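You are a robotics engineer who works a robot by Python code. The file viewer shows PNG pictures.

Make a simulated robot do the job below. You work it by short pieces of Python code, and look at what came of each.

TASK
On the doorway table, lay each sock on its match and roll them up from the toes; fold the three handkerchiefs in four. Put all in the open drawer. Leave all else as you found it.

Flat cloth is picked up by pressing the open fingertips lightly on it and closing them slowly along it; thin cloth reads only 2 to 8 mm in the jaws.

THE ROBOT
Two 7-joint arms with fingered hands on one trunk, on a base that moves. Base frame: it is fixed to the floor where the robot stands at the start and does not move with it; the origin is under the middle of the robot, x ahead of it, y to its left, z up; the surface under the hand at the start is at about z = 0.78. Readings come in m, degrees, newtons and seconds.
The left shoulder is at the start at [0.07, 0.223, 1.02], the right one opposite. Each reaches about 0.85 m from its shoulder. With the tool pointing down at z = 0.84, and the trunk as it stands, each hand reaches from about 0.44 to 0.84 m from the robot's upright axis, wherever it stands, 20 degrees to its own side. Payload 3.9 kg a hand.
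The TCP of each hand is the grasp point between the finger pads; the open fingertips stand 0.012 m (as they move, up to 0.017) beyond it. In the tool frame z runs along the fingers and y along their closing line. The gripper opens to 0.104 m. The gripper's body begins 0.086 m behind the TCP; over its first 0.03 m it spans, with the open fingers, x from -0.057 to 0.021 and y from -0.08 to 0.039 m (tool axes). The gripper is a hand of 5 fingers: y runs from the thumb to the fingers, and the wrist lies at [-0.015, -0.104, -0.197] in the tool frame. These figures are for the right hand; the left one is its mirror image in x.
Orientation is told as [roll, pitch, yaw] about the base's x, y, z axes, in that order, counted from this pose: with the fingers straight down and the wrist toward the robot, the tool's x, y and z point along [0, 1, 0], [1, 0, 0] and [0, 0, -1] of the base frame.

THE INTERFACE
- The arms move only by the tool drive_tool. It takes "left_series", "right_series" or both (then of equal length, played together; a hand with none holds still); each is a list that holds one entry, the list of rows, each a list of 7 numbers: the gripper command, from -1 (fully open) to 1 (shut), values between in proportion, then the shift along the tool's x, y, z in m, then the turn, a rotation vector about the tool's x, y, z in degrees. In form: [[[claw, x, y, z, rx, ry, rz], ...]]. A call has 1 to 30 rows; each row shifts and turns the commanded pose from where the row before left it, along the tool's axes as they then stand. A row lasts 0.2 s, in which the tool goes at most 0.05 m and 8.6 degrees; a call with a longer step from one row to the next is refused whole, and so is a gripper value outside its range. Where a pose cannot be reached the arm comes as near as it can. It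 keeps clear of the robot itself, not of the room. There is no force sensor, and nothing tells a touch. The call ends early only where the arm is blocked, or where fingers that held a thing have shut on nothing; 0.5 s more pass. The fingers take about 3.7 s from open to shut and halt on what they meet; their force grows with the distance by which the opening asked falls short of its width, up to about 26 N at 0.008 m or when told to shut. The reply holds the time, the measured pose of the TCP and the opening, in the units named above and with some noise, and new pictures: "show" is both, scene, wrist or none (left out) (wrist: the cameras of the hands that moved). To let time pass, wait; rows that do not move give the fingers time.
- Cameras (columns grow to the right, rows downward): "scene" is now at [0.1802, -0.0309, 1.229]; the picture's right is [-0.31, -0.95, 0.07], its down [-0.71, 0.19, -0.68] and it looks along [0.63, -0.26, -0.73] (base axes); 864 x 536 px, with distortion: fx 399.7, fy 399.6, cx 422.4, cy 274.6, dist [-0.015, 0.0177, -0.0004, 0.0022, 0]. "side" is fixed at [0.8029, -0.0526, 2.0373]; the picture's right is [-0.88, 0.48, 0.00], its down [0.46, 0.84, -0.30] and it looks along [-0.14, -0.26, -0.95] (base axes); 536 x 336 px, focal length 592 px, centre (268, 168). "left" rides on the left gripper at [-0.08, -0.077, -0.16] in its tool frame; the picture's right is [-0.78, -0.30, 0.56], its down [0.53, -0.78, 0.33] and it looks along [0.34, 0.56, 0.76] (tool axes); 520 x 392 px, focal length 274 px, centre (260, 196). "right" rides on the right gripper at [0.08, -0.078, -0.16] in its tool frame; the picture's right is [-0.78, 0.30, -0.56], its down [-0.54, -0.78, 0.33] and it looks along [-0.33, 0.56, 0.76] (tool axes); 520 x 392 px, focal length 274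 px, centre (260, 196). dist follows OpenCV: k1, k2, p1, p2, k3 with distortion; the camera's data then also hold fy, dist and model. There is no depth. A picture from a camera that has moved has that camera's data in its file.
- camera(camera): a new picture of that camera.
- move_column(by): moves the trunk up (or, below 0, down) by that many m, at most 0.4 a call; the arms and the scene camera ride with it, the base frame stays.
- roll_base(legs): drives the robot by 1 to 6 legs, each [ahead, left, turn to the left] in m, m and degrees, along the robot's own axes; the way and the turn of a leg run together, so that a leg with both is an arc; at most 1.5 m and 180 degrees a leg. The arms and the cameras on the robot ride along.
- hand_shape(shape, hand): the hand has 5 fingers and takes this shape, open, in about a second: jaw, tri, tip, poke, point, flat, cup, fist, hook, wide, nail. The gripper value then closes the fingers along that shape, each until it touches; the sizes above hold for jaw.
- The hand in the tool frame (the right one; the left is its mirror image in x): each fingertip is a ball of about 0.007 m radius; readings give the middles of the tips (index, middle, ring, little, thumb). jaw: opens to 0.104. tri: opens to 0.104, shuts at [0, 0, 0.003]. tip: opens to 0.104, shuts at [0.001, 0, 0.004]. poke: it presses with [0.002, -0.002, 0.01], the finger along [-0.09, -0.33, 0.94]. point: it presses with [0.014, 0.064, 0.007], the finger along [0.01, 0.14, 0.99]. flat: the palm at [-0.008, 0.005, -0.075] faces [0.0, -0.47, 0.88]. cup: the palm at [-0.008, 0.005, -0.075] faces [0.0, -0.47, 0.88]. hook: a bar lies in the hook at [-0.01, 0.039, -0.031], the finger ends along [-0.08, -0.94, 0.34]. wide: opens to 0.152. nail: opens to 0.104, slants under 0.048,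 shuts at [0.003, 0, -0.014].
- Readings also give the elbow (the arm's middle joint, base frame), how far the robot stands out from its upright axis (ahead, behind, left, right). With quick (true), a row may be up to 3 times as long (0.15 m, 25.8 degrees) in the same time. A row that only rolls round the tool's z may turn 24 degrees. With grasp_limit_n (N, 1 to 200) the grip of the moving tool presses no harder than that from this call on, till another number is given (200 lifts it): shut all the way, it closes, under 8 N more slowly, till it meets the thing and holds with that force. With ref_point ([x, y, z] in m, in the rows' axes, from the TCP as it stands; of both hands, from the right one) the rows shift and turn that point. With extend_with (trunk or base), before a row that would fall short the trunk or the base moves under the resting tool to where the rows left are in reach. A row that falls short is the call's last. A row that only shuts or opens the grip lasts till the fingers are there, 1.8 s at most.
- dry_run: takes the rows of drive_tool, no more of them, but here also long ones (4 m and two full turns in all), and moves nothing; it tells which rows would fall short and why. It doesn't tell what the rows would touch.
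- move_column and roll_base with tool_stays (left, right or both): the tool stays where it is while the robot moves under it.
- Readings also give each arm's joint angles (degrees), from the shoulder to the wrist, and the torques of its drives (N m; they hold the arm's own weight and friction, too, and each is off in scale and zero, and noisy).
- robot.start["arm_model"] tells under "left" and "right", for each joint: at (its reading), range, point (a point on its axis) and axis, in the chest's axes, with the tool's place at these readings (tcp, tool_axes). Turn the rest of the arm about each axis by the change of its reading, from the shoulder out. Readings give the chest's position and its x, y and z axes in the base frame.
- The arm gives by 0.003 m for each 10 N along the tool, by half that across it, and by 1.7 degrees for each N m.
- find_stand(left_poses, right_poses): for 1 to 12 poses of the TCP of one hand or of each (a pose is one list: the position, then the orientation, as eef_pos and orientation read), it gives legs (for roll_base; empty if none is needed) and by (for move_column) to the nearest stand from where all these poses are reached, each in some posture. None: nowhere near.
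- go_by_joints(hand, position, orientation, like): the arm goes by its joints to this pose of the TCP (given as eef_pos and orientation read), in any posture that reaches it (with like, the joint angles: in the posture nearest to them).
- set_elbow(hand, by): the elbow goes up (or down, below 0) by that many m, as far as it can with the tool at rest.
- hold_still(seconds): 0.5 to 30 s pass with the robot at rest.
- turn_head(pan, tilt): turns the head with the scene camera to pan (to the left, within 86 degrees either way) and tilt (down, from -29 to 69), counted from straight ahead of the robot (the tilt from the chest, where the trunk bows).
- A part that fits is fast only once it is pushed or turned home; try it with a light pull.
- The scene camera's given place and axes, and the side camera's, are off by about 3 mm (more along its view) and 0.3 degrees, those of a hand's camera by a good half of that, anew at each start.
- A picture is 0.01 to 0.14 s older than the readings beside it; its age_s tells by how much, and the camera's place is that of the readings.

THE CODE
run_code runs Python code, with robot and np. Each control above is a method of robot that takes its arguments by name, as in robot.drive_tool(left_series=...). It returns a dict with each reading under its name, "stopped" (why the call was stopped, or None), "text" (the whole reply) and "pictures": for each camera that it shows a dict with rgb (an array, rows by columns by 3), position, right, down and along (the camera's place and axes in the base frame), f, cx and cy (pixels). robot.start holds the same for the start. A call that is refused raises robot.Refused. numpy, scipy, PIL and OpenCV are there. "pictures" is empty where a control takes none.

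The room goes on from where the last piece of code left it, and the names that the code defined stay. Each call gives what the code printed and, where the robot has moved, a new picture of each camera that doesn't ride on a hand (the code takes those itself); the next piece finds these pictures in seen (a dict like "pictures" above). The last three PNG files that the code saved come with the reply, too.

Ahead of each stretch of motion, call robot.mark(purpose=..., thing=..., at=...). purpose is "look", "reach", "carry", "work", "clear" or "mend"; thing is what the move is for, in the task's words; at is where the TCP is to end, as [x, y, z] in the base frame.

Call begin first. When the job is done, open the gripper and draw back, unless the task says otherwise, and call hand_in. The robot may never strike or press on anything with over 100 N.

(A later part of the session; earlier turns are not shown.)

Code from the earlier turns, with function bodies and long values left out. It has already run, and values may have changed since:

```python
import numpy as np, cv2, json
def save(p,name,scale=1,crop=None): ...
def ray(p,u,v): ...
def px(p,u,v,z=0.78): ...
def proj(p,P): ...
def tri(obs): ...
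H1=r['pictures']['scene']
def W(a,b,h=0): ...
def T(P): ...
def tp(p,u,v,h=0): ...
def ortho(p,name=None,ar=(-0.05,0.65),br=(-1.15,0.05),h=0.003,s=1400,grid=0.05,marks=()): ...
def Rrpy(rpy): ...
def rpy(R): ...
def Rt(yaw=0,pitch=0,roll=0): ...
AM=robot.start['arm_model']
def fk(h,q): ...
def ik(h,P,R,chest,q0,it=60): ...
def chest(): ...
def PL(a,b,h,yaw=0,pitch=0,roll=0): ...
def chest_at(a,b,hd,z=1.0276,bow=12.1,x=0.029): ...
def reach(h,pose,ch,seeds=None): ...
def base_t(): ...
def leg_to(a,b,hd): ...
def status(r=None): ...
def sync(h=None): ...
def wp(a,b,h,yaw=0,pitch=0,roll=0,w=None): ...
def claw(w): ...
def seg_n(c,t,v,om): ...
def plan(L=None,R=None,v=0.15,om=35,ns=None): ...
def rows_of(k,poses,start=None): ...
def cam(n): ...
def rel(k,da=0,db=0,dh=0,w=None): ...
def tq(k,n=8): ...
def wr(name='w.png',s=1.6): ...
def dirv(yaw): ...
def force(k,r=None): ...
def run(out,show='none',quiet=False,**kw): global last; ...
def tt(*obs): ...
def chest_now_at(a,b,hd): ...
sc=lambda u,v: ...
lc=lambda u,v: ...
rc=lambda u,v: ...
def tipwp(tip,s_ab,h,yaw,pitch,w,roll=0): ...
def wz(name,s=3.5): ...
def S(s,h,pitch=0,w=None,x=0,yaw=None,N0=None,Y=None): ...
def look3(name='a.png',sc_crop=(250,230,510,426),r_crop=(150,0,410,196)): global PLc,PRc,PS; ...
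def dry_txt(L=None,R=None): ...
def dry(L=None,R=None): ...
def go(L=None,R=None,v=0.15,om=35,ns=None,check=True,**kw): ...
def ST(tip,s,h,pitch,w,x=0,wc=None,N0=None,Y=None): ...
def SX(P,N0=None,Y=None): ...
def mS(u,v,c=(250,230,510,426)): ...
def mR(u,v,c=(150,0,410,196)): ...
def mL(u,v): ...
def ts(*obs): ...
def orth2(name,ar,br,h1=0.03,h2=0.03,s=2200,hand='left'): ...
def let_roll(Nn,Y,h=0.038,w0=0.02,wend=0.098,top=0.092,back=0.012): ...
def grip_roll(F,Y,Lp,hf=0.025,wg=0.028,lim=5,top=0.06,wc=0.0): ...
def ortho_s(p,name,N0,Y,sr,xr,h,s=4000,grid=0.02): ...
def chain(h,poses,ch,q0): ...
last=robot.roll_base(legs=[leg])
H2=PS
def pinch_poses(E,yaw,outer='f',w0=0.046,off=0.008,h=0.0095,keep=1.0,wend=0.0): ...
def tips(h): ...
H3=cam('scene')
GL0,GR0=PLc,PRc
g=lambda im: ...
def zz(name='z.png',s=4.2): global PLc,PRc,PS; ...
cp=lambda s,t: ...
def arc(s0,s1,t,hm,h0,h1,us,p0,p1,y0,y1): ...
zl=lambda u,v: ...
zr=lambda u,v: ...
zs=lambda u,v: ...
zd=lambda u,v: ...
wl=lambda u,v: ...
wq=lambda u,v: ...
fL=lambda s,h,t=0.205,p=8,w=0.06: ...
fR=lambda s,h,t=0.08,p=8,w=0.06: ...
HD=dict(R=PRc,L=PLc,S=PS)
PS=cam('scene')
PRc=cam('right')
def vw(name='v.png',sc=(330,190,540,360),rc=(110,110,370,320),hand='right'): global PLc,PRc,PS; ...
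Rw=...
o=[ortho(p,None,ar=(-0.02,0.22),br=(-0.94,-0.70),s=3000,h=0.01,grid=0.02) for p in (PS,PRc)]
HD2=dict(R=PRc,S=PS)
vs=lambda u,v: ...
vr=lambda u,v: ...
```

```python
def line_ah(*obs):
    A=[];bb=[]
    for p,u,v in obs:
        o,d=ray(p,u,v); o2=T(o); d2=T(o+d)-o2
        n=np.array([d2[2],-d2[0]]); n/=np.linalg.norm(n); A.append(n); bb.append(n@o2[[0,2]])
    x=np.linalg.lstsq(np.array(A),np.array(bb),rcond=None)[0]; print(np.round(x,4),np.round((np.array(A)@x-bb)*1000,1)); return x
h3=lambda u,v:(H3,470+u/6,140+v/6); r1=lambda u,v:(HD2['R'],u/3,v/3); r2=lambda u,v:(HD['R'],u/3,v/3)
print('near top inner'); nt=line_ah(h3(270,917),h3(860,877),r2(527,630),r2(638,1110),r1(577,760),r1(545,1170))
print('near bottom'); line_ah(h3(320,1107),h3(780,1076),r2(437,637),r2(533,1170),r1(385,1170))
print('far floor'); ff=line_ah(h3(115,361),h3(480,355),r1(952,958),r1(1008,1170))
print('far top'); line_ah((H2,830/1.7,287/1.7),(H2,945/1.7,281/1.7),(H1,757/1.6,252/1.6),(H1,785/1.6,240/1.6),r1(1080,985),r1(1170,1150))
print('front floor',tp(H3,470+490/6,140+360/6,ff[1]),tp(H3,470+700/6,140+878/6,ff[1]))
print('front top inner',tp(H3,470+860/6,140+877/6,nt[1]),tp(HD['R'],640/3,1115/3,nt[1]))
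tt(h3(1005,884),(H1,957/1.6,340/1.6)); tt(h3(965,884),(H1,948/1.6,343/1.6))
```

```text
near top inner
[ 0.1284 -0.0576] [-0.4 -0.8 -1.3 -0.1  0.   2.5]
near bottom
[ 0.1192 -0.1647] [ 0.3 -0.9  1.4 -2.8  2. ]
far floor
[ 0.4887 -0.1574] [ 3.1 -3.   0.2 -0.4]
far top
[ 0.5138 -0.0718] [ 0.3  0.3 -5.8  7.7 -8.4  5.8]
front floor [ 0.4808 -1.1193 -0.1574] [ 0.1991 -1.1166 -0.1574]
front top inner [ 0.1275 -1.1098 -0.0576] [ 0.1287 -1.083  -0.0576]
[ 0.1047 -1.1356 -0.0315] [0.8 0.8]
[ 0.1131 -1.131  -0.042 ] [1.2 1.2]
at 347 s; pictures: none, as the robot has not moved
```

```python
Lw=[wp(0.11,-0.60,0.09,-60,-15,0,0.055),wp(0.10,-0.69,0.05,-90,-35,0,0.05)]
robot.mark(purpose="mend",thing="blue handkerchief",at=list(map(float,Lw[-1][0])))
go(L=Lw,v=0.15,om=38); status()
PLc=cam('left'); PS=cam('scene'); save(g(PLc['rgb']),'l.png',3); save(g(PLc['rgb']),'l2.png',8,(240,140,400,280))
```

```text
t 349.7 left abh [ 0.1007 -0.691   0.0499] err mm [ 0.7 -1.  -0.1] deg 0.3 w 0.0504 tq [15.95, 2.02, 7.95, 4.78, 0.76, 0.17, -0.03]
t 349.7 stopped None
left abh [ 0.1007 -0.691   0.0499] rpy [  0.2 -35.2 -90.1] w 0.0504 q [58.7, 33.0, -68.2, 77.3, 133.0, -50.2, -82.8] tq [15.95, 2.02, 7.95, 4.78, 0.76, 0.17, -0.03]
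right abh [ 0.0993 -0.9813  0.0898] rpy [  0.1 -25.2  79.9] w 0.054 q [49.4, 57.8, -43.7, 76.8, 127.7, -73.1, -80.0] tq [11.97, 6.71, 7.37, 1.84, 1.1, 0.17, 0.09]
at 350 s; pictures: scene, side, l.png, l2.png
```

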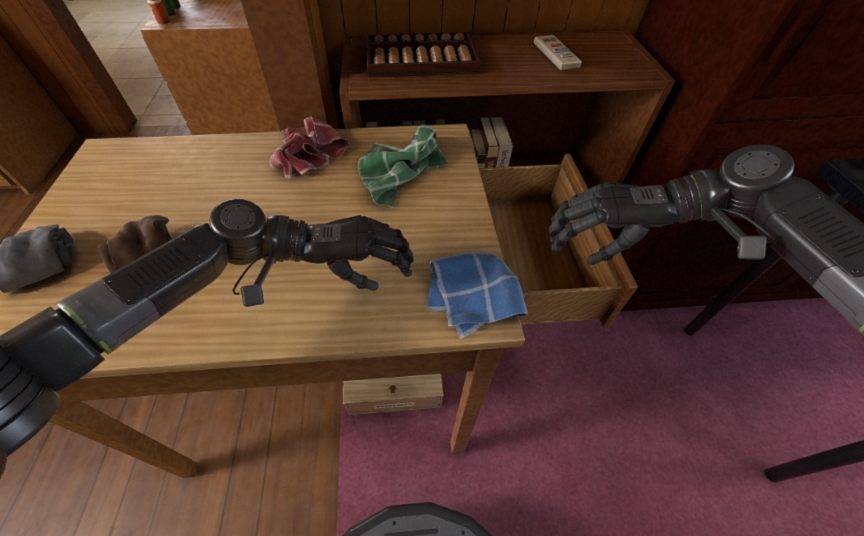

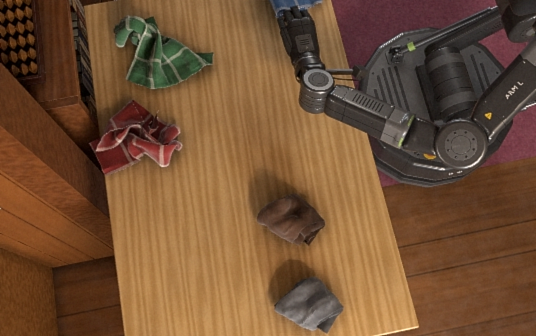

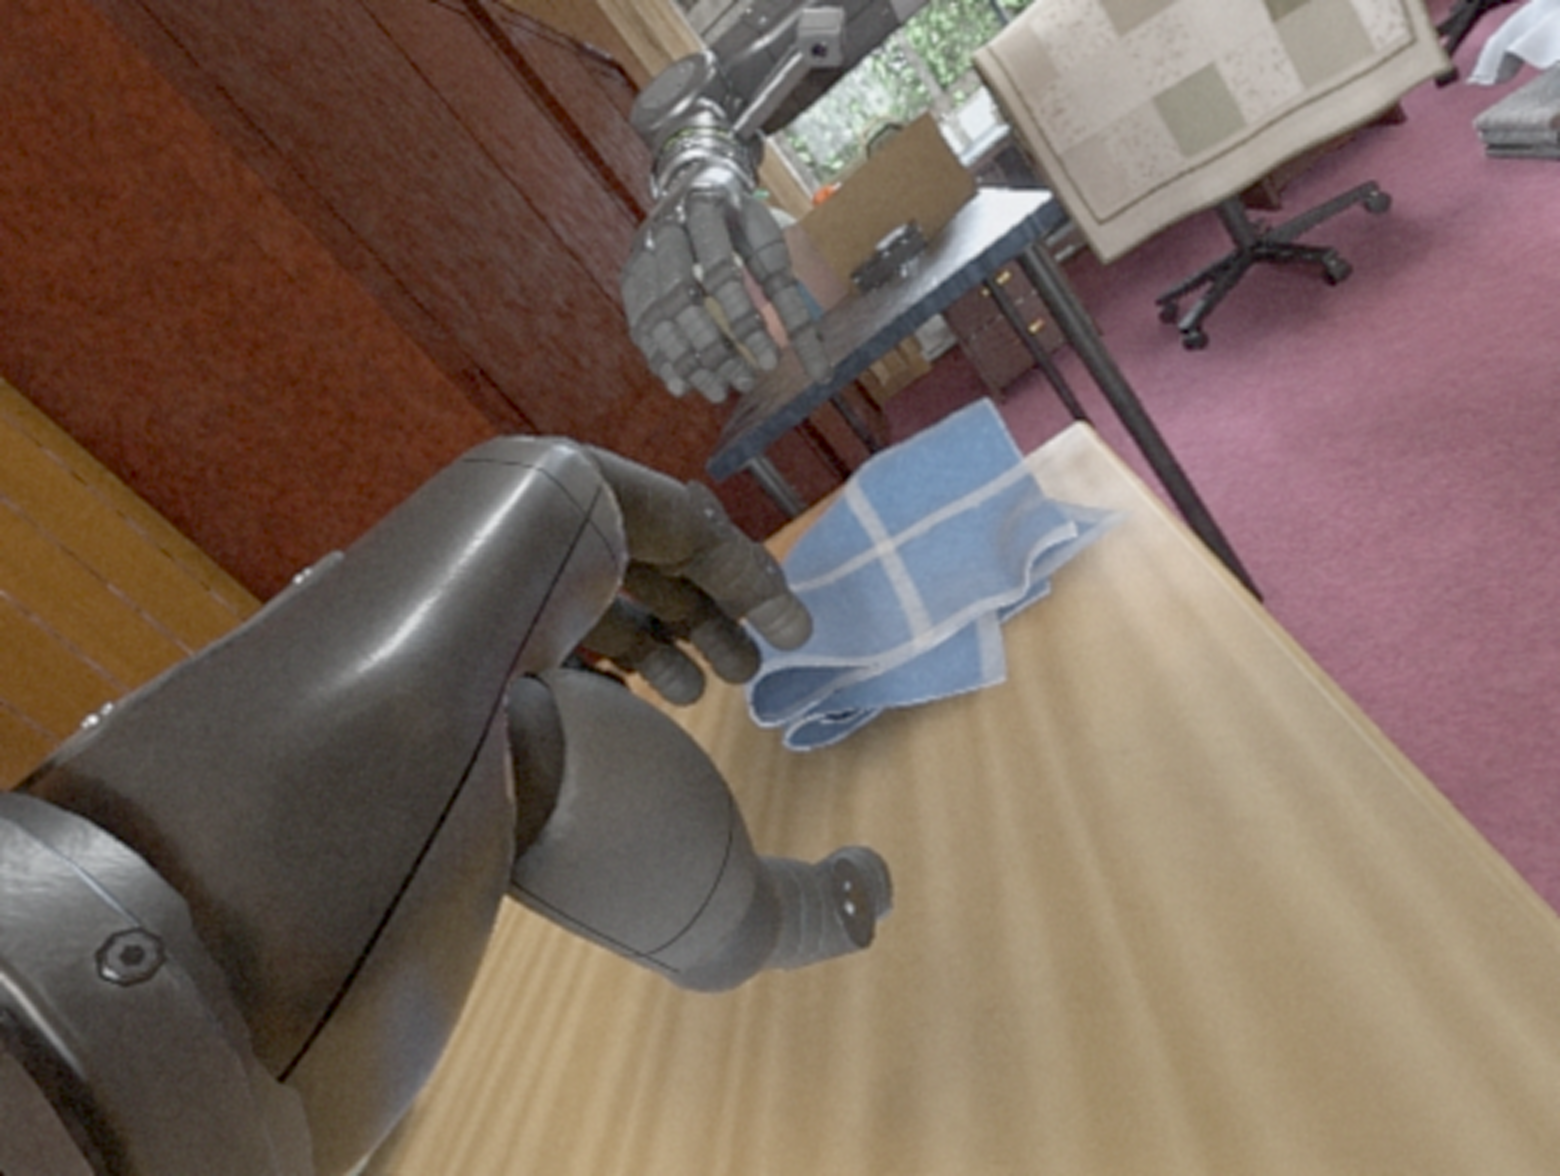

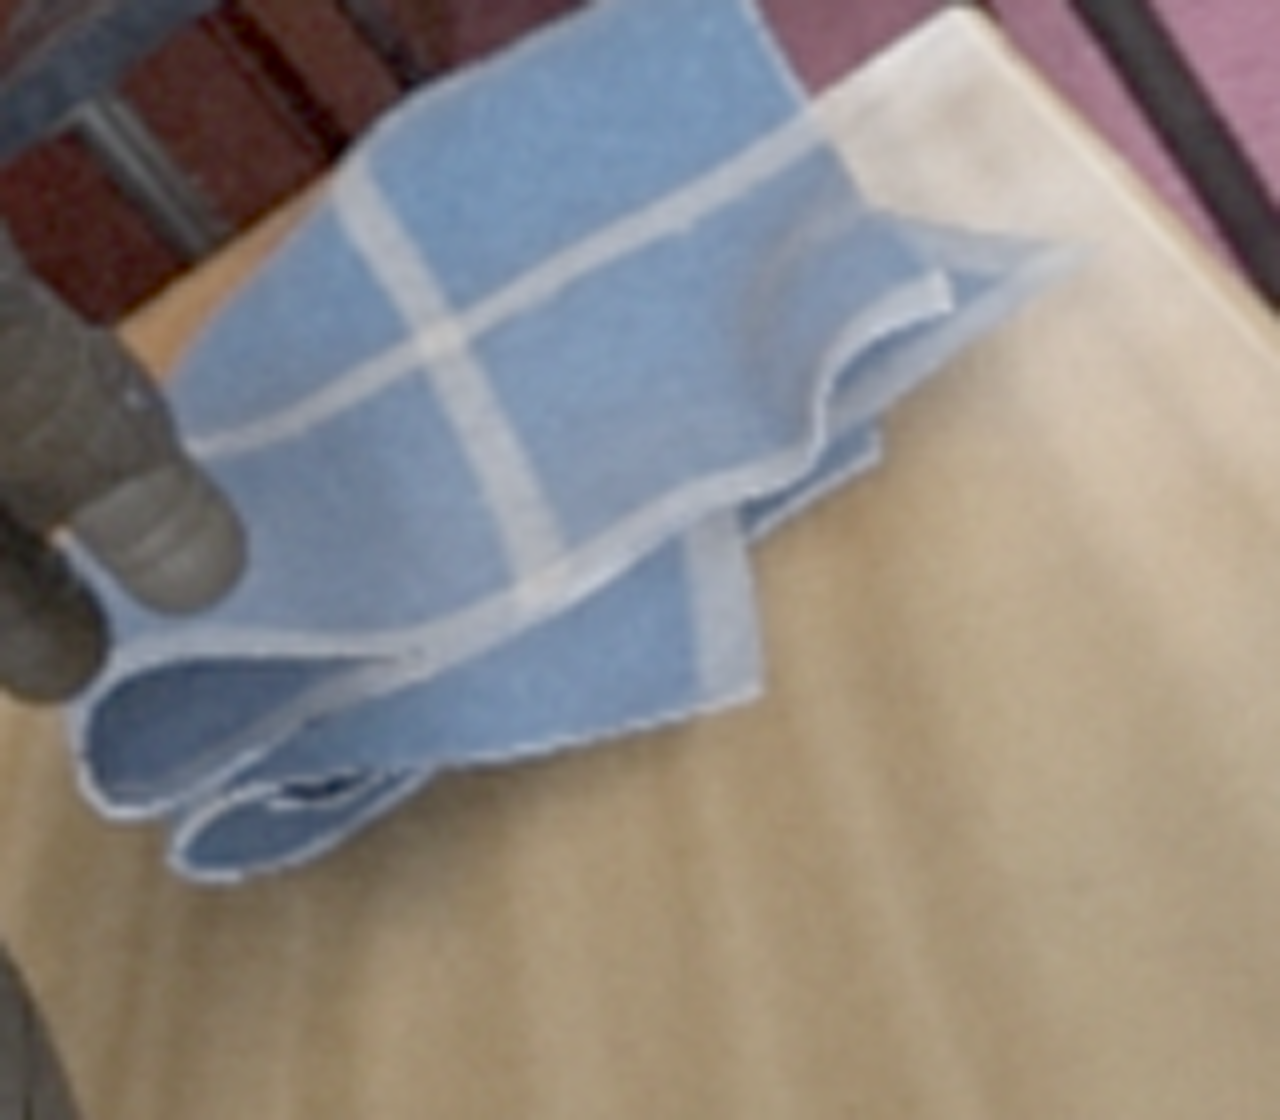

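```python
def onb(p,u,v,b):
    o,d=ray(p,u,v); o2=T(o); d2=T(o+d)-o2; return np.round(o2+d2*(b-o2[1])/d2[1],4)
l2=lambda u,v:(PLc,240+u/8,140+v/8)
for n,(u,v) in dict(loop=(170,860),zfar=(265,797),znear=(385,778),toploop=(75,740),lowbot=(230,882)).items(): print(n,onb(*l2(u,v),-0.763),tp(*l2(u,v),0.003))
for n,(u,v) in dict(c3=(762,692),c4=(880,458),e4=(755,540),c2=(1100,248),e3=(450,768),c1=(950,305)).items(): print(n,tp(*l2(u,v),0.003))
```

```text
loop [ 0.1409 -0.763   0.0137] [ 0.1514 -0.7828  0.003 ]
zfar [ 0.1251 -0.763   0.0142] [ 0.1347 -0.7839  0.003 ]
znear [ 0.1112 -0.763   0.0078] [ 0.1146 -0.7714  0.003 ]
toploop [ 0.139  -0.763   0.0349] [ 0.1764 -0.8346  0.003 ]
lowbot [ 0.1368 -0.763   0.0065] [ 0.1399 -0.769   0.003 ]
c3 [ 0.0636 -0.7447  0.003 ]
c4 [ 0.0413 -0.7758  0.003 ]
e4 [ 0.0589 -0.7745  0.003 ]
c2 [ 0.0073 -0.7918  0.003 ]
e3 [ 0.1047 -0.7652  0.003 ]
c1 [ 0.0253 -0.8001  0.003 ]
at 350 s; pictures: none, as the robot has not moved
```

```python
fl=lambda a,b,h,p=6:tipwp('f',(a,b),h,-82,p,0.05)
fr=lambda a,b,h,p=8:tipwp('f',(a,b),h,45,p,0.05)
Lw=[fl(0.079,-0.755,0.04,-10),fl(0.078,-0.762,0.02),fl(0.078,-0.762,0.0065),None,fl(0.046,-0.765,0.0065),fl(0.046,-0.76,0.035)]
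Rw=[fr(0.14,-0.87,0.08,-3),fr(0.147,-0.822,0.045),fr(0.147,-0.822,0.0115),None,None,None]
robot.mark(purpose="mend",thing="blue handkerchief",at=list(map(float,Lw[4][0])))
go(L=Lw[:5],R=Rw[:5],v=[0.15,0.1,0.05,0.05,0.03],ns=[0,0,0,1,0])
PLc=cam('left'); PS=cam('scene'); PRc=cam('right'); print(np.round(tips('left'),3),np.round(tips('right'),3))
wr('w.png',1.7); save(g(PS['rgb']),'s.png',6,(380,210,560,360))
```

```text
t 354.1 left abh [ 0.0436 -0.7349  0.0155] err mm [ 2.  -1.   1.9] deg 0.4 w 0.0508 tq [15.16, -0.09, 6.46, 1.93, 0.15, 0.14, -0.1]
t 354.1 right abh [ 0.1243 -0.8449  0.0193] err mm [-0.6 -0.9 -0.4] deg 0.1 w 0.05 tq [13.9, 2.07, 7.8, 2.04, -0.02, 0.6, 0.05]
[[ 0.042 -0.766  0.008]
 [ 0.06  -0.764  0.008]
 [ 0.074 -0.764  0.011]
 [ 0.09  -0.765  0.024]
 [ 0.039 -0.703  0.016]] [[ 0.142 -0.818  0.011]
 [ 0.154 -0.831  0.011]
 [ 0.167 -0.841  0.015]
 [ 0.181 -0.85   0.026]
 [ 0.101 -0.868  0.021]]
at 354 s; pictures: scene, side, w.png, s.png
```

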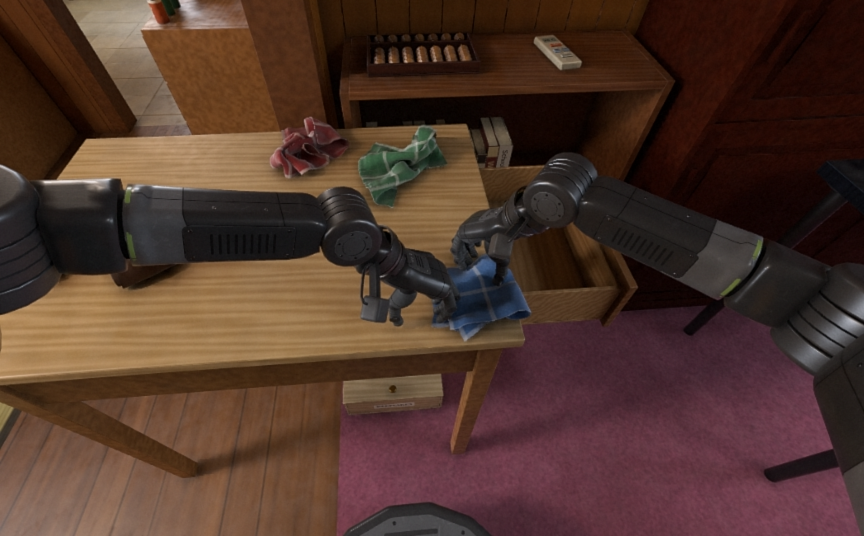

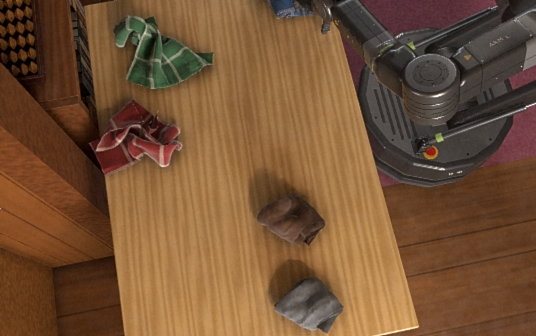

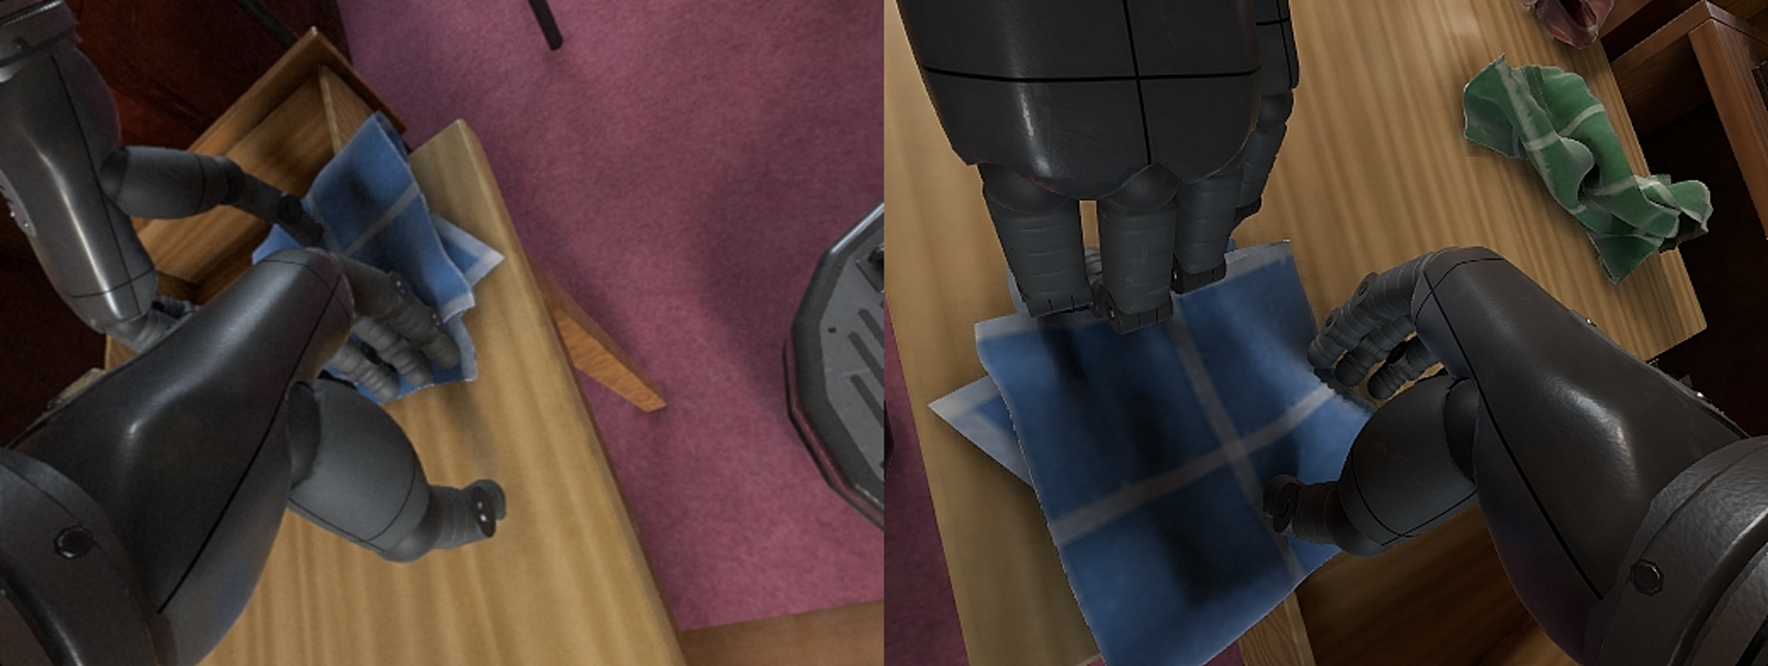

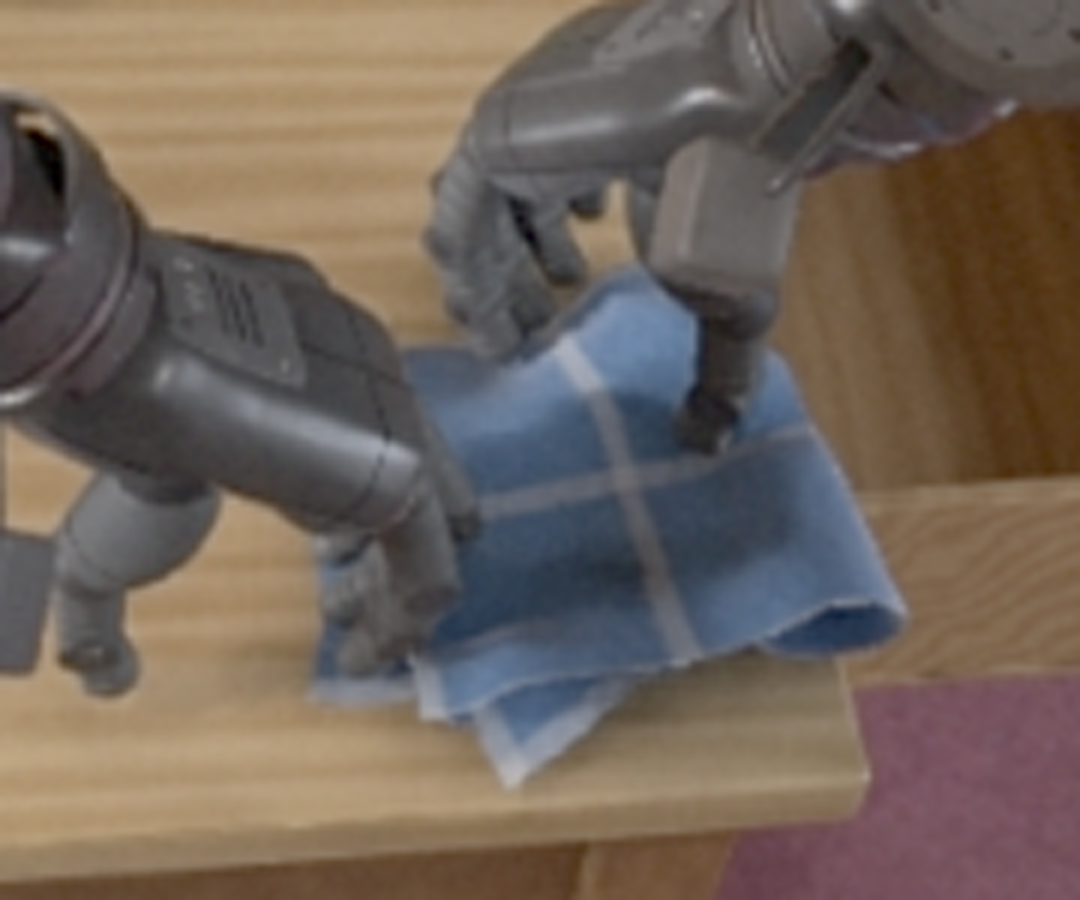

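```python
Lw=[fl(0.047,-0.758,0.03,2),wp(0.09,-0.68,0.06,-80,-20,0,0.05)]
Rw=[fr(0.155,-0.817,0.05,5),wp(0.20,-0.88,0.10,40,0,0,0.05)]
robot.mark(purpose="clear",thing="blue handkerchief",at=list(map(float,Lw[-1][0])))
go(L=Lw,R=Rw,v=[0.07,0.12])
PLc=cam('left'); PS=cam('scene'); PRc=cam('right')
save(g(PLc['rgb']),'l2.png',5,(240,90,460,290)); save(g(PS['rgb']),'s.png',6,(380,210,560,360)); ortho(PS,'o.png',ar=(-0.02,0.22),br=(-0.94,-0.70),s=3000,h=0.008,grid=0.02)
```

```text
t 356.2 left abh [ 0.0913 -0.6802  0.0598] err mm [ 1.3 -0.2 -0.2] deg 0.3 w 0.0508 tq [16.46, 0.56, 8.27, 3.31, 0.32, 0.81, 0.02]
t 356.2 right abh [ 0.1993 -0.8807  0.1001] err mm [-0.7 -0.7  0.1] deg 0.4 w 0.05 tq [15.12, 2.27, 7.25, 2.07, 0.0, 0.75, 0.1]
at 356 s; pictures: scene, side, l2.png, s.png, o.png
```

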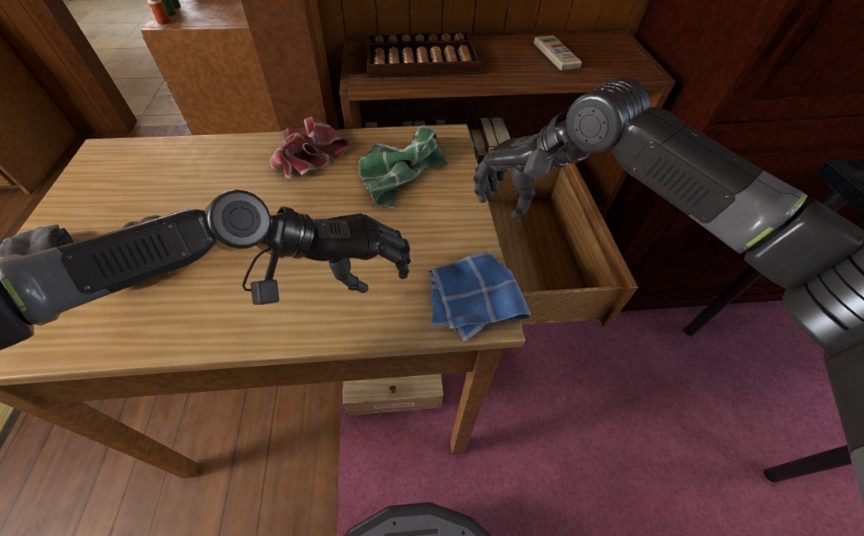

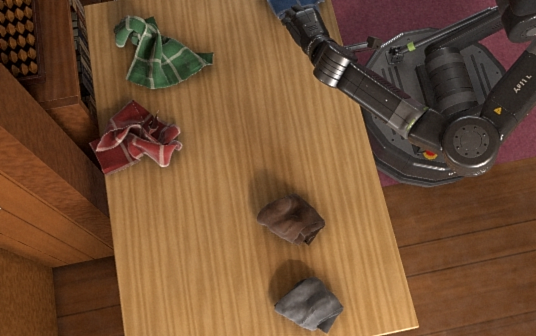

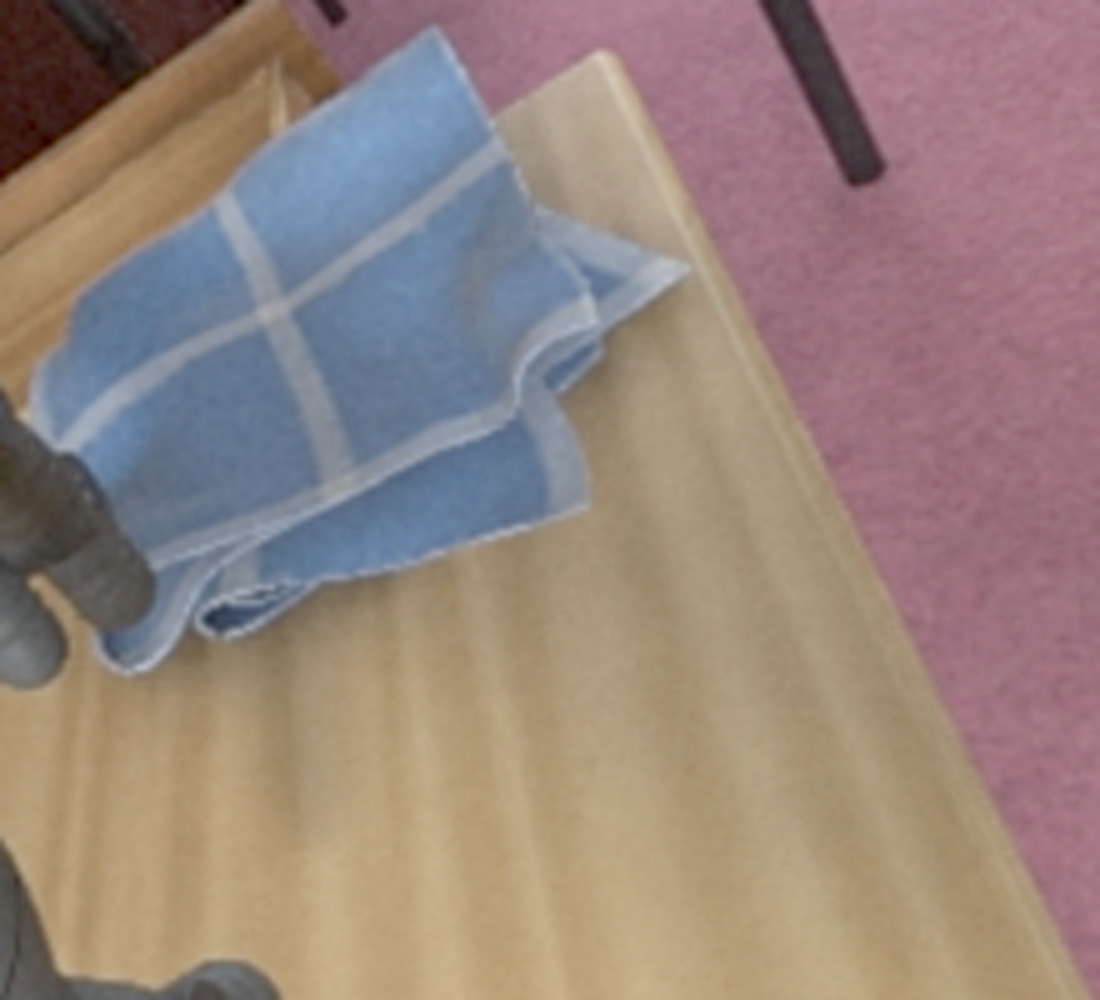

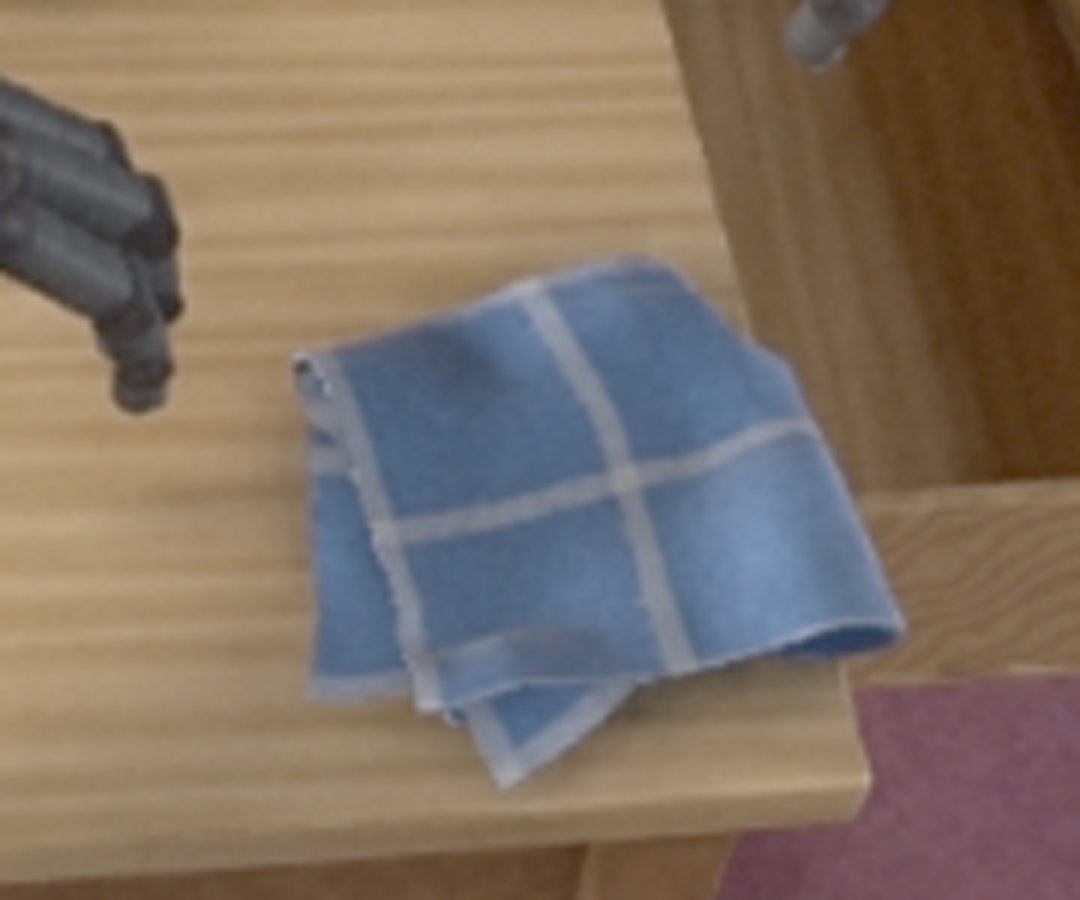

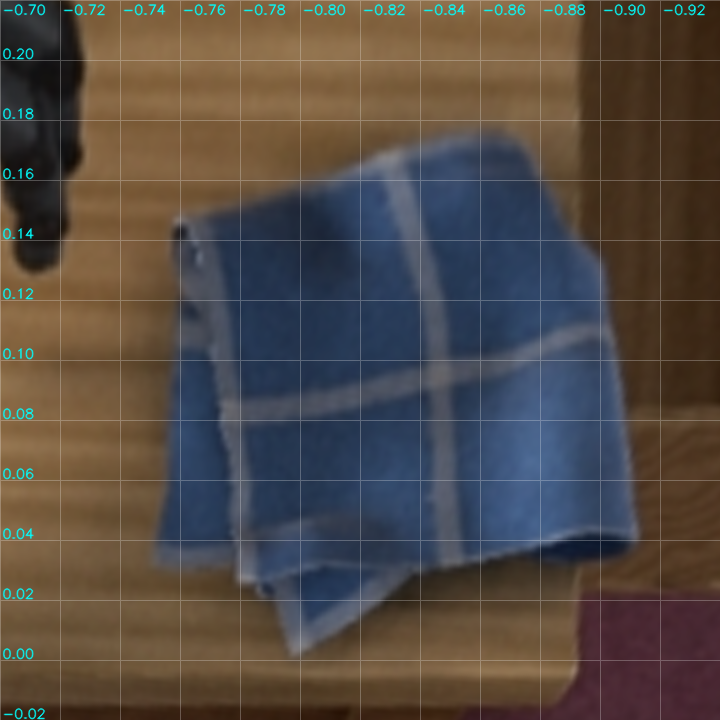

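```python
PSd=cam('side')
def crop(p,c,hh=520):
    im=np.asarray(p['rgb'])[c[1]:c[3],c[0]:c[2]]; return g(cv2.resize(im,(int(round(hh*im.shape[1]/im.shape[0])),hh),interpolation=cv2.INTER_CUBIC))
def box(p,P,r=0.14):
    pts=np.array([W(P[0]+da,P[1]+db,h) for da in(-r,r) for db in(-r,r) for h in(0,0.05)]); uv=proj(p,pts); Hh,Ww=p['rgb'].shape[:2]
    return (int(max(0,uv[:,0].min())),int(max(0,uv[:,1].min())),int(min(Ww,uv[:,0].max())),int(min(Hh,uv[:,1].max())))
def mont(ps,P,name,r=0.12,hh=560,cols=2):
    ims=[];cs=[]
    for p in ps:
        c=box(p,P,r); cs.append(c); ims.append(crop(p,c,hh))
    rows=[np.hstack(ims[i:i+cols]) for i in range(0,len(ims),cols)]; wmax=max(r_.shape[1] for r_ in rows)
    save(np.vstack([np.pad(r_,((0,0),(0,wmax-r_.shape[1]),(0,0))) for r_ in rows]),name)
    offs=[];
    for i,(c,im) in enumerate(zip(cs,ims)):
        x0=sum(m.shape[1] for m in ims[i-i%cols:i]); offs.append((ps[i],c,x0,(i//cols)*hh,hh/(c[3]-c[1]),im.shape[1]))
    def pick(u,v):
        for p,c,x0,y0,s,w in offs:
            if x0<=u<x0+w and y0<=v<y0+hh: return (p,c[0]+(u-x0+0.5)/s-0.5,c[1]+(v-y0+0.5)/s-0.5)
    return pick
pk=mont([PSd,PS,PRc,GL0],(0.42,-0.74),'m.png',r=0.115)
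qL=last['left_joint angles']; qR=last['right_joint angles']
for bs in [(-0.24,-0.57,-25),(-0.22,-0.55,-30)]:
    ch=chest_now_at(*bs); print(bs)
    chain('left',[(0.4,-0.62,0.08,-80,-10),(0.49,-0.68,0.02,-90,-10),(0.49,-0.68,0.02,-75,-20),(0.42,-0.64,0.3,-30,0),(0.2,-0.66,0.16,-20,0),(0.3,-0.66,0.03,-20,35)],ch,qL)
    chain('right',[(0.33,-0.70,0.01,0,0),(0.42,-0.88,0.3,20,0),(0.2,-0.89,0.16,20,0),(0.3,-0.89,0.03,20,35)],ch,qR)
```

```text
(-0.24, -0.57, -25)
   left (0.4, -0.62, 0.08, -80, -10) e 0.0001 [ 83  49 -89  74 116 -43 -46] elbow [ 0.19 -0.26  0.3 ]
   left (0.49, -0.68, 0.02, -90, -10) e 0.0278 [ 78  19 -79  20 128 -61 -82] elbow [ 0.19 -0.47  0.27]
   left (0.49, -0.68, 0.02, -75, -20) e 0.0001 [ 73  23 -74  26 132 -48 -78] elbow [ 0.19 -0.4   0.25]
   left (0.42, -0.64, 0.3, -30, 0) e 0.0001 [ 127   35 -119   77   96  -58   37] elbow [ 0.17 -0.32  0.49]
   left (0.2, -0.66, 0.16, -20, 0) e 0.0001 [ 129   29 -127  126   65  -65  108] elbow [ 0.17 -0.35  0.51]
   left (0.3, -0.66, 0.03, -20, 35) e 0.0000 [ 103   21 -127   71  109  -61   47] elbow [ 0.21 -0.41  0.39]
   right (0.33, -0.7, 0.01, 0, 0) e 0.0002 [ 68  -1 -76  64  36 -62  43] elbow [-0.03 -0.88  0.21]
   right (0.42, -0.88, 0.3, 20, 0) e 0.0331 [105 -10 -58   5  80 -70 -31] elbow [ 0.   -0.88  0.4 ]
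   right (0.2, -0.89, 0.16, 20, 0) e 0.1414 [ 95  -2 -59   5  84 -86 -43] elbow [ 0.   -0.9   0.36]
   right (0.3, -0.89, 0.03, 20, 35) e 0.0201 [ 82  -6 -75  20  71 -81 -20] elbow [ 0.01 -0.83  0.3 ]
(-0.22, -0.55, -30)
   left (0.4, -0.62, 0.08, -80, -10) e 0.0000 [ 84  56 -92  84 112 -37 -37] elbow [ 0.22 -0.24  0.31]
   left (0.49, -0.68, 0.02, -90, -10) e 0.0003 [ 79  19 -79  13 130 -64 -84] elbow [ 0.23 -0.45  0.27]
   left (0.49, -0.68, 0.02, -75, -20) e 0.0000 [ 71  37 -78  48 130 -36 -66] elbow [ 0.23 -0.34  0.25]
   left (0.42, -0.64, 0.3, -30, 0) e 0.0000 [ 133   40 -123   86   94  -58   44] elbow [ 0.2 -0.3  0.5]
   left (0.2, -0.66, 0.16, -20, 0) e 0.0000 [ 131   28 -128  130   66  -67  115] elbow [ 0.2  -0.37  0.52]
   left (0.3, -0.66, 0.03, -20, 35) e 0.0003 [ 106   26 -129   79  107  -58   55] elbow [ 0.24 -0.41  0.4 ]
   right (0.33, -0.7, 0.01, 0, 0) e 0.0002 [ 68  -3 -77  66  37 -61  41] elbow [-0.03 -0.87  0.21]
   right (0.42, -0.88, 0.3, 20, 0) e 0.0373 [105 -13 -58   5  81 -70 -34] elbow [-0.   -0.87  0.4 ]
   right (0.2, -0.89, 0.16, 20, 0) e 0.1349 [ 95  -4 -58   5  85 -87 -46] elbow [-0.   -0.89  0.36]
   right (0.3, -0.89, 0.03, 20, 35) e 0.0229 [ 82  -8 -75  20  71 -81 -22] elbow [ 0.01 -0.82  0.3 ]
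at 356 s; pictures: m.png
```

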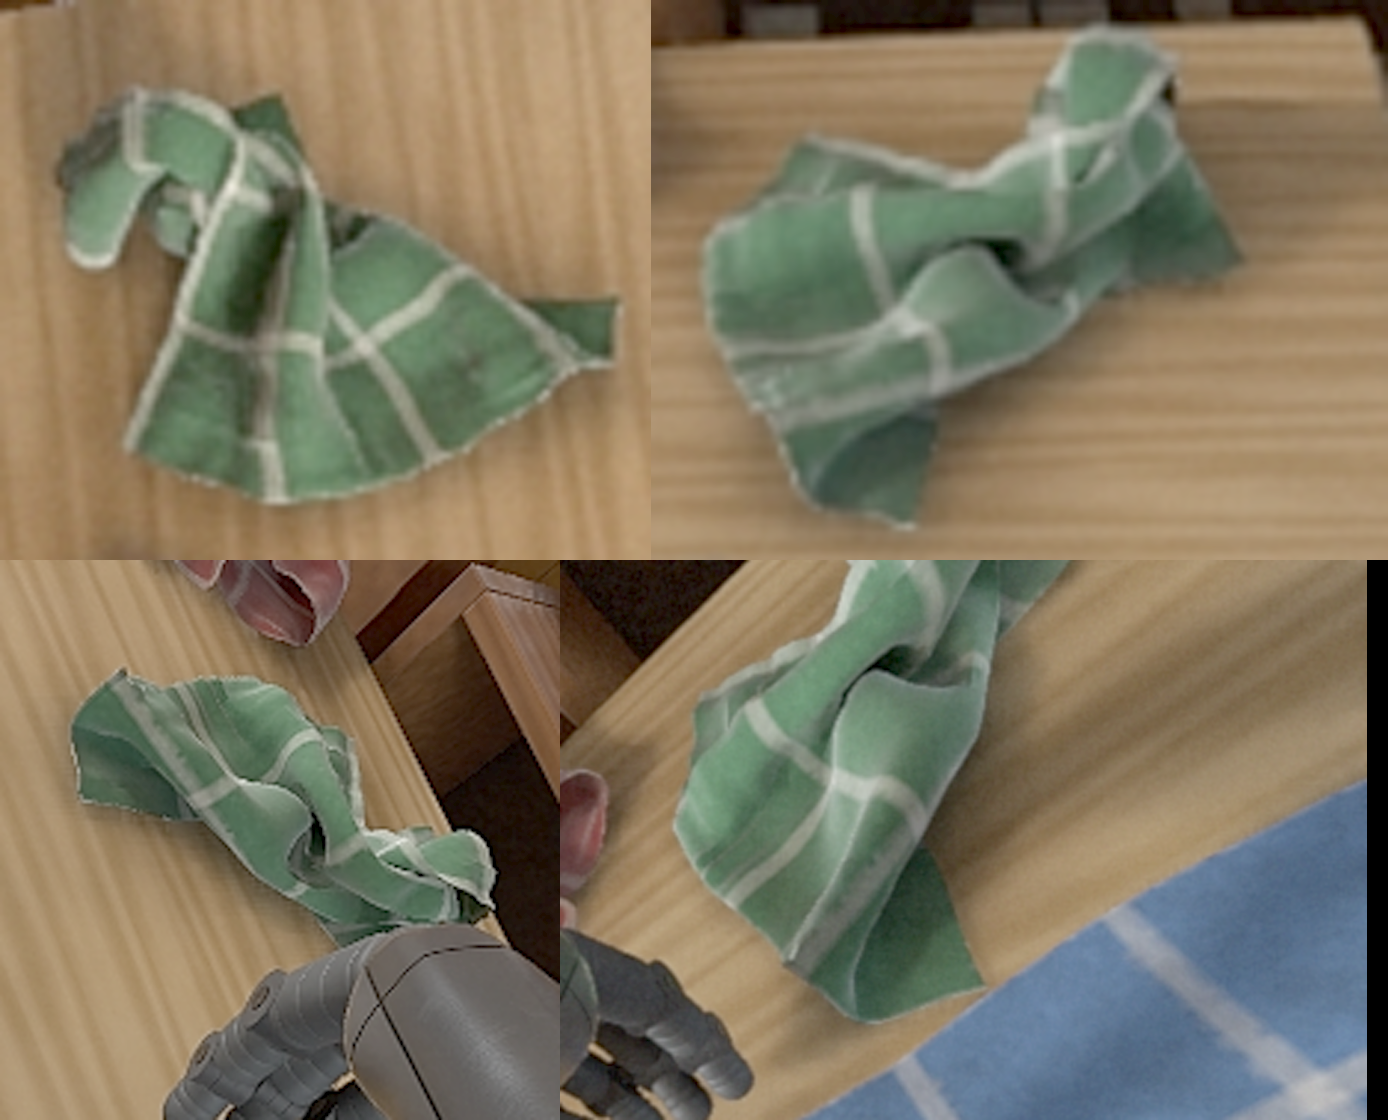

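```python
print('G3'); tt(pk(130,447),pk(808,137),pk(697,697))
print('line1'); tt(pk(275,497),pk(708,240)); tt(pk(275,497),pk(690,790))
print('line2'); tt(pk(437,457),pk(728,350),pk(730,903),pk(178,685))
print('line3'); tt(pk(575,365),pk(778,420),pk(797,965),pk(122,672))
print('kink'); tt(pk(613,365),pk(815,503),pk(855,1018),pk(72,735))
print('G1'); tt(pk(617,297),pk(912,527),pk(985,987),pk(78,800))
print('G1 side line'); tt(pk(525,300),pk(937,405),pk(922,848),pk(195,818))
print('G3 far line'); tt(pk(183,325),pk(900,160))
pk2=mont([PSd,PS,HD['L'],HD['R']],(0.51,-0.53),'m.png',r=0.1)
```

```text
G3
[ 0.5149 -0.6714  0.0141] [2.2 2.7 2.2]
line1
[ 0.4585 -0.6345  0.015 ] [0.3 0.3]
[ 0.4628 -0.6448  0.0078] [6.3 6.3]
line2
[ 0.3931 -0.643   0.0117] [2.1 4.2 2.  1.8]
line3
[ 0.3307 -0.6613  0.0349] [2.6 2.1 2.2 1.8]
kink
[ 0.316  -0.6697  0.0104] [2.1 3.1 3.3 4.1]
G1
[ 0.3066 -0.7027  0.0059] [0.8 3.5 2.6 1.3]
G1 side line
[ 0.3533 -0.713   0.0146] [12.   5.   1.   9.9]
G3 far line
[ 0.4818 -0.7076  0.0304] [2.9 2.9]
at 356 s; pictures: m.png
```

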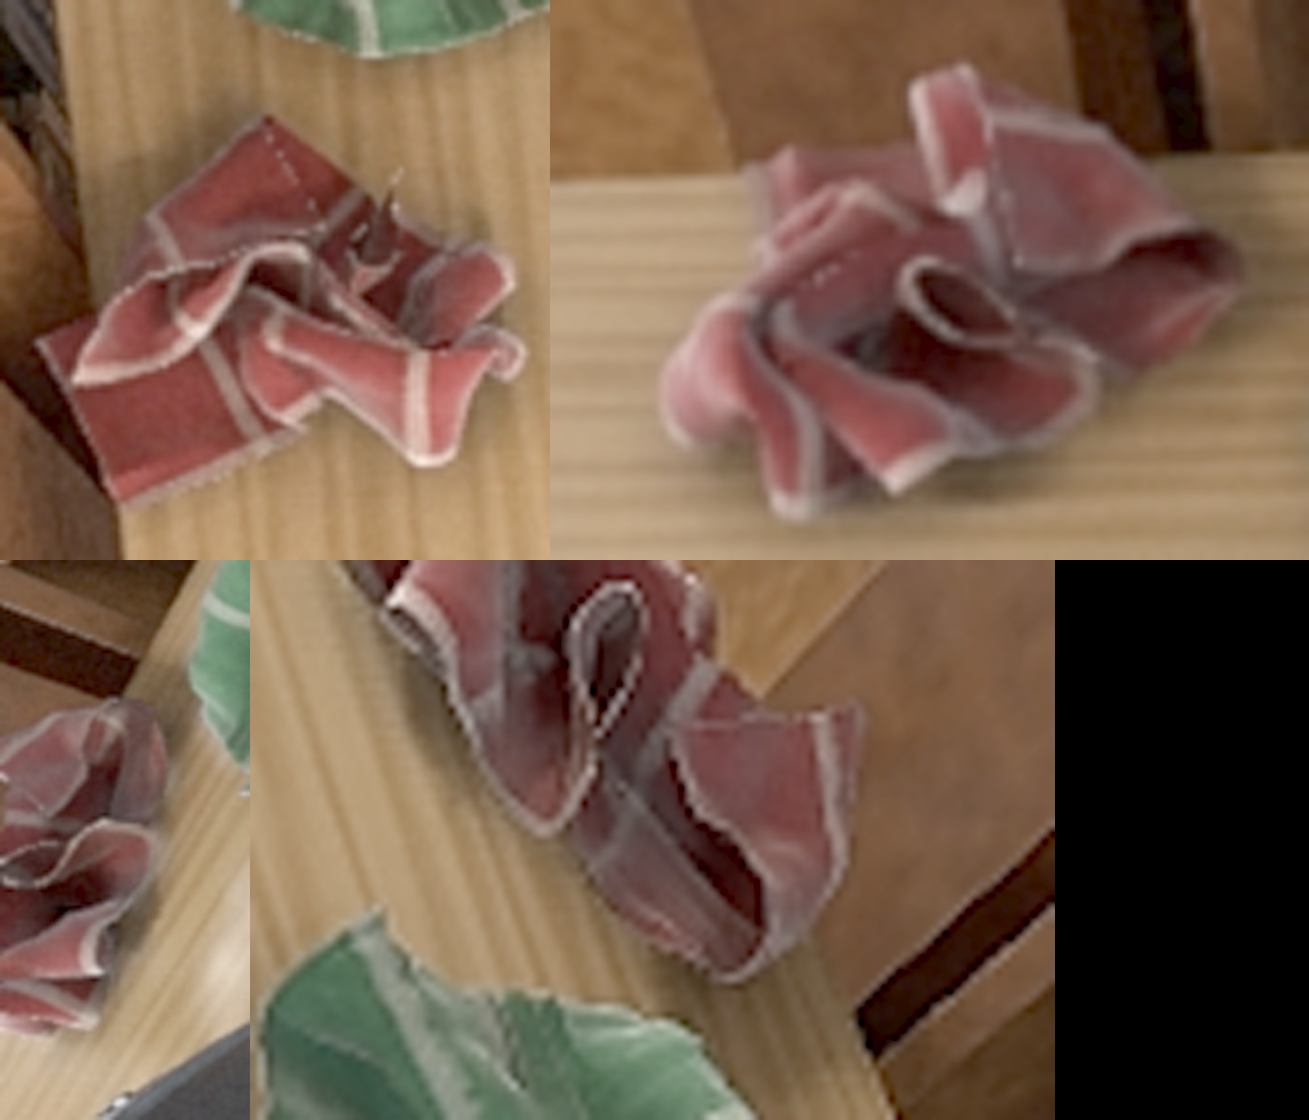

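```python
print(tp(H2,766/1.7,768/1.7,-0.78),tp(H2,790/1.7,770/1.7,-0.78))
print('base outline',[tuple(tp(PSd,u,v,-0.78+0.2)[:2]) for u,v in [(360,95),(372,140),(400,172),(450,184),(385,48)]],base_t())
def wrist_d(h,pose,ch):
    cp_,cR=ch; sh=cp_+cR@np.array(AM[h]['point'][1]); P=W(*pose[:3]); R=Rt(*pose[3:])
    wr_=P+R@np.array([0.015 if h=='left' else -0.015,-0.104,-0.197]); return np.linalg.norm(wr_-sh)
print(AM['left']['point'][:2],AM['left']['point'][5])
PLs=[(0.49,-0.675,0.015,-80,-15),(0.34,-0.66,0.28,-20,0),(0.17,-0.66,0.13,-20,0),(0.30,-0.66,0.03,-20,35)]
PRs=[(0.33,-0.70,0.01,0,0),(0.34,-0.89,0.28,20,0),(0.17,-0.89,0.13,20,0),(0.30,-0.89,0.03,20,35),(0.255,-0.9,0.01,90,-45),(0.255,-0.66,0.03,90,40)]
for bs in [(-0.24,-0.57,-25),(-0.22,-0.6,-15),(-0.2,-0.58,-12),(-0.19,-0.56,-10),(-0.26,-0.72,0),(-0.26,-0.72,10)]:
    ch=chest_now_at(*bs); print(bs,[round(wrist_d('left',p,ch),2) for p in PLs],[round(wrist_d('right',p,ch),2) for p in PRs])
```

```text
[ 0.0297 -0.8304 -0.78  ] [ 0.0224 -0.8742 -0.78  ]
base outline [(np.float64(-0.1571), np.float64(-0.7684)), (np.float64(-0.1567), np.float64(-0.6031)), (np.float64(-0.2183), np.float64(-0.478)), (np.float64(-0.3658), np.float64(-0.4071)), (np.float64(-0.2855), np.float64(-0.9243))] [-0.39494881 -0.69712864  0.5       ]
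[[0.0391, 0.1557, 0.0001], [0.0391, 0.2252, 0.0]] [0.3761, -0.0668, 0.1701]
(-0.24, -0.57, -25) [np.float64(0.64), np.float64(0.45), np.float64(0.3), np.float64(0.54)] [np.float64(0.56), np.float64(0.59), np.float64(0.42), np.float64(0.66), np.float64(0.72), np.float64(0.61)]
(-0.22, -0.6, -15) [np.float64(0.65), np.float64(0.46), np.float64(0.31), np.float64(0.54)] [np.float64(0.51), np.float64(0.53), np.float64(0.35), np.float64(0.59), np.float64(0.66), np.float64(0.57)]
(-0.2, -0.58, -12) [np.float64(0.65), np.float64(0.46), np.float64(0.32), np.float64(0.55)] [np.float64(0.47), np.float64(0.5), np.float64(0.33), np.float64(0.56), np.float64(0.64), np.float64(0.53)]
(-0.19, -0.56, -10) [np.float64(0.65), np.float64(0.47), np.float64(0.33), np.float64(0.56)] [np.float64(0.45), np.float64(0.49), np.float64(0.32), np.float64(0.55), np.float64(0.64), np.float64(0.51)]
(-0.26, -0.72, 0) [np.float64(0.73), np.float64(0.51), np.float64(0.33), np.float64(0.59)] [np.float64(0.53), np.float64(0.49), np.float64(0.31), np.float64(0.57), np.float64(0.6), np.float64(0.61)]
(-0.26, -0.72, 10) [np.float64(0.77), np.float64(0.55), np.float64(0.37), np.float64(0.63)] [np.float64(0.49), np.float64(0.46), np.float64(0.27), np.float64(0.53), np.float64(0.57), np.float64(0.57)]
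at 356 s; pictures: none, as the robot has not moved
```

```python
pk3=mont([GR0,HD['R'],PS,HD['L']],(0.46,-0.80),'m.png',r=0.065,hh=600)
```

```text
at 356 s; pictures: m.png
```

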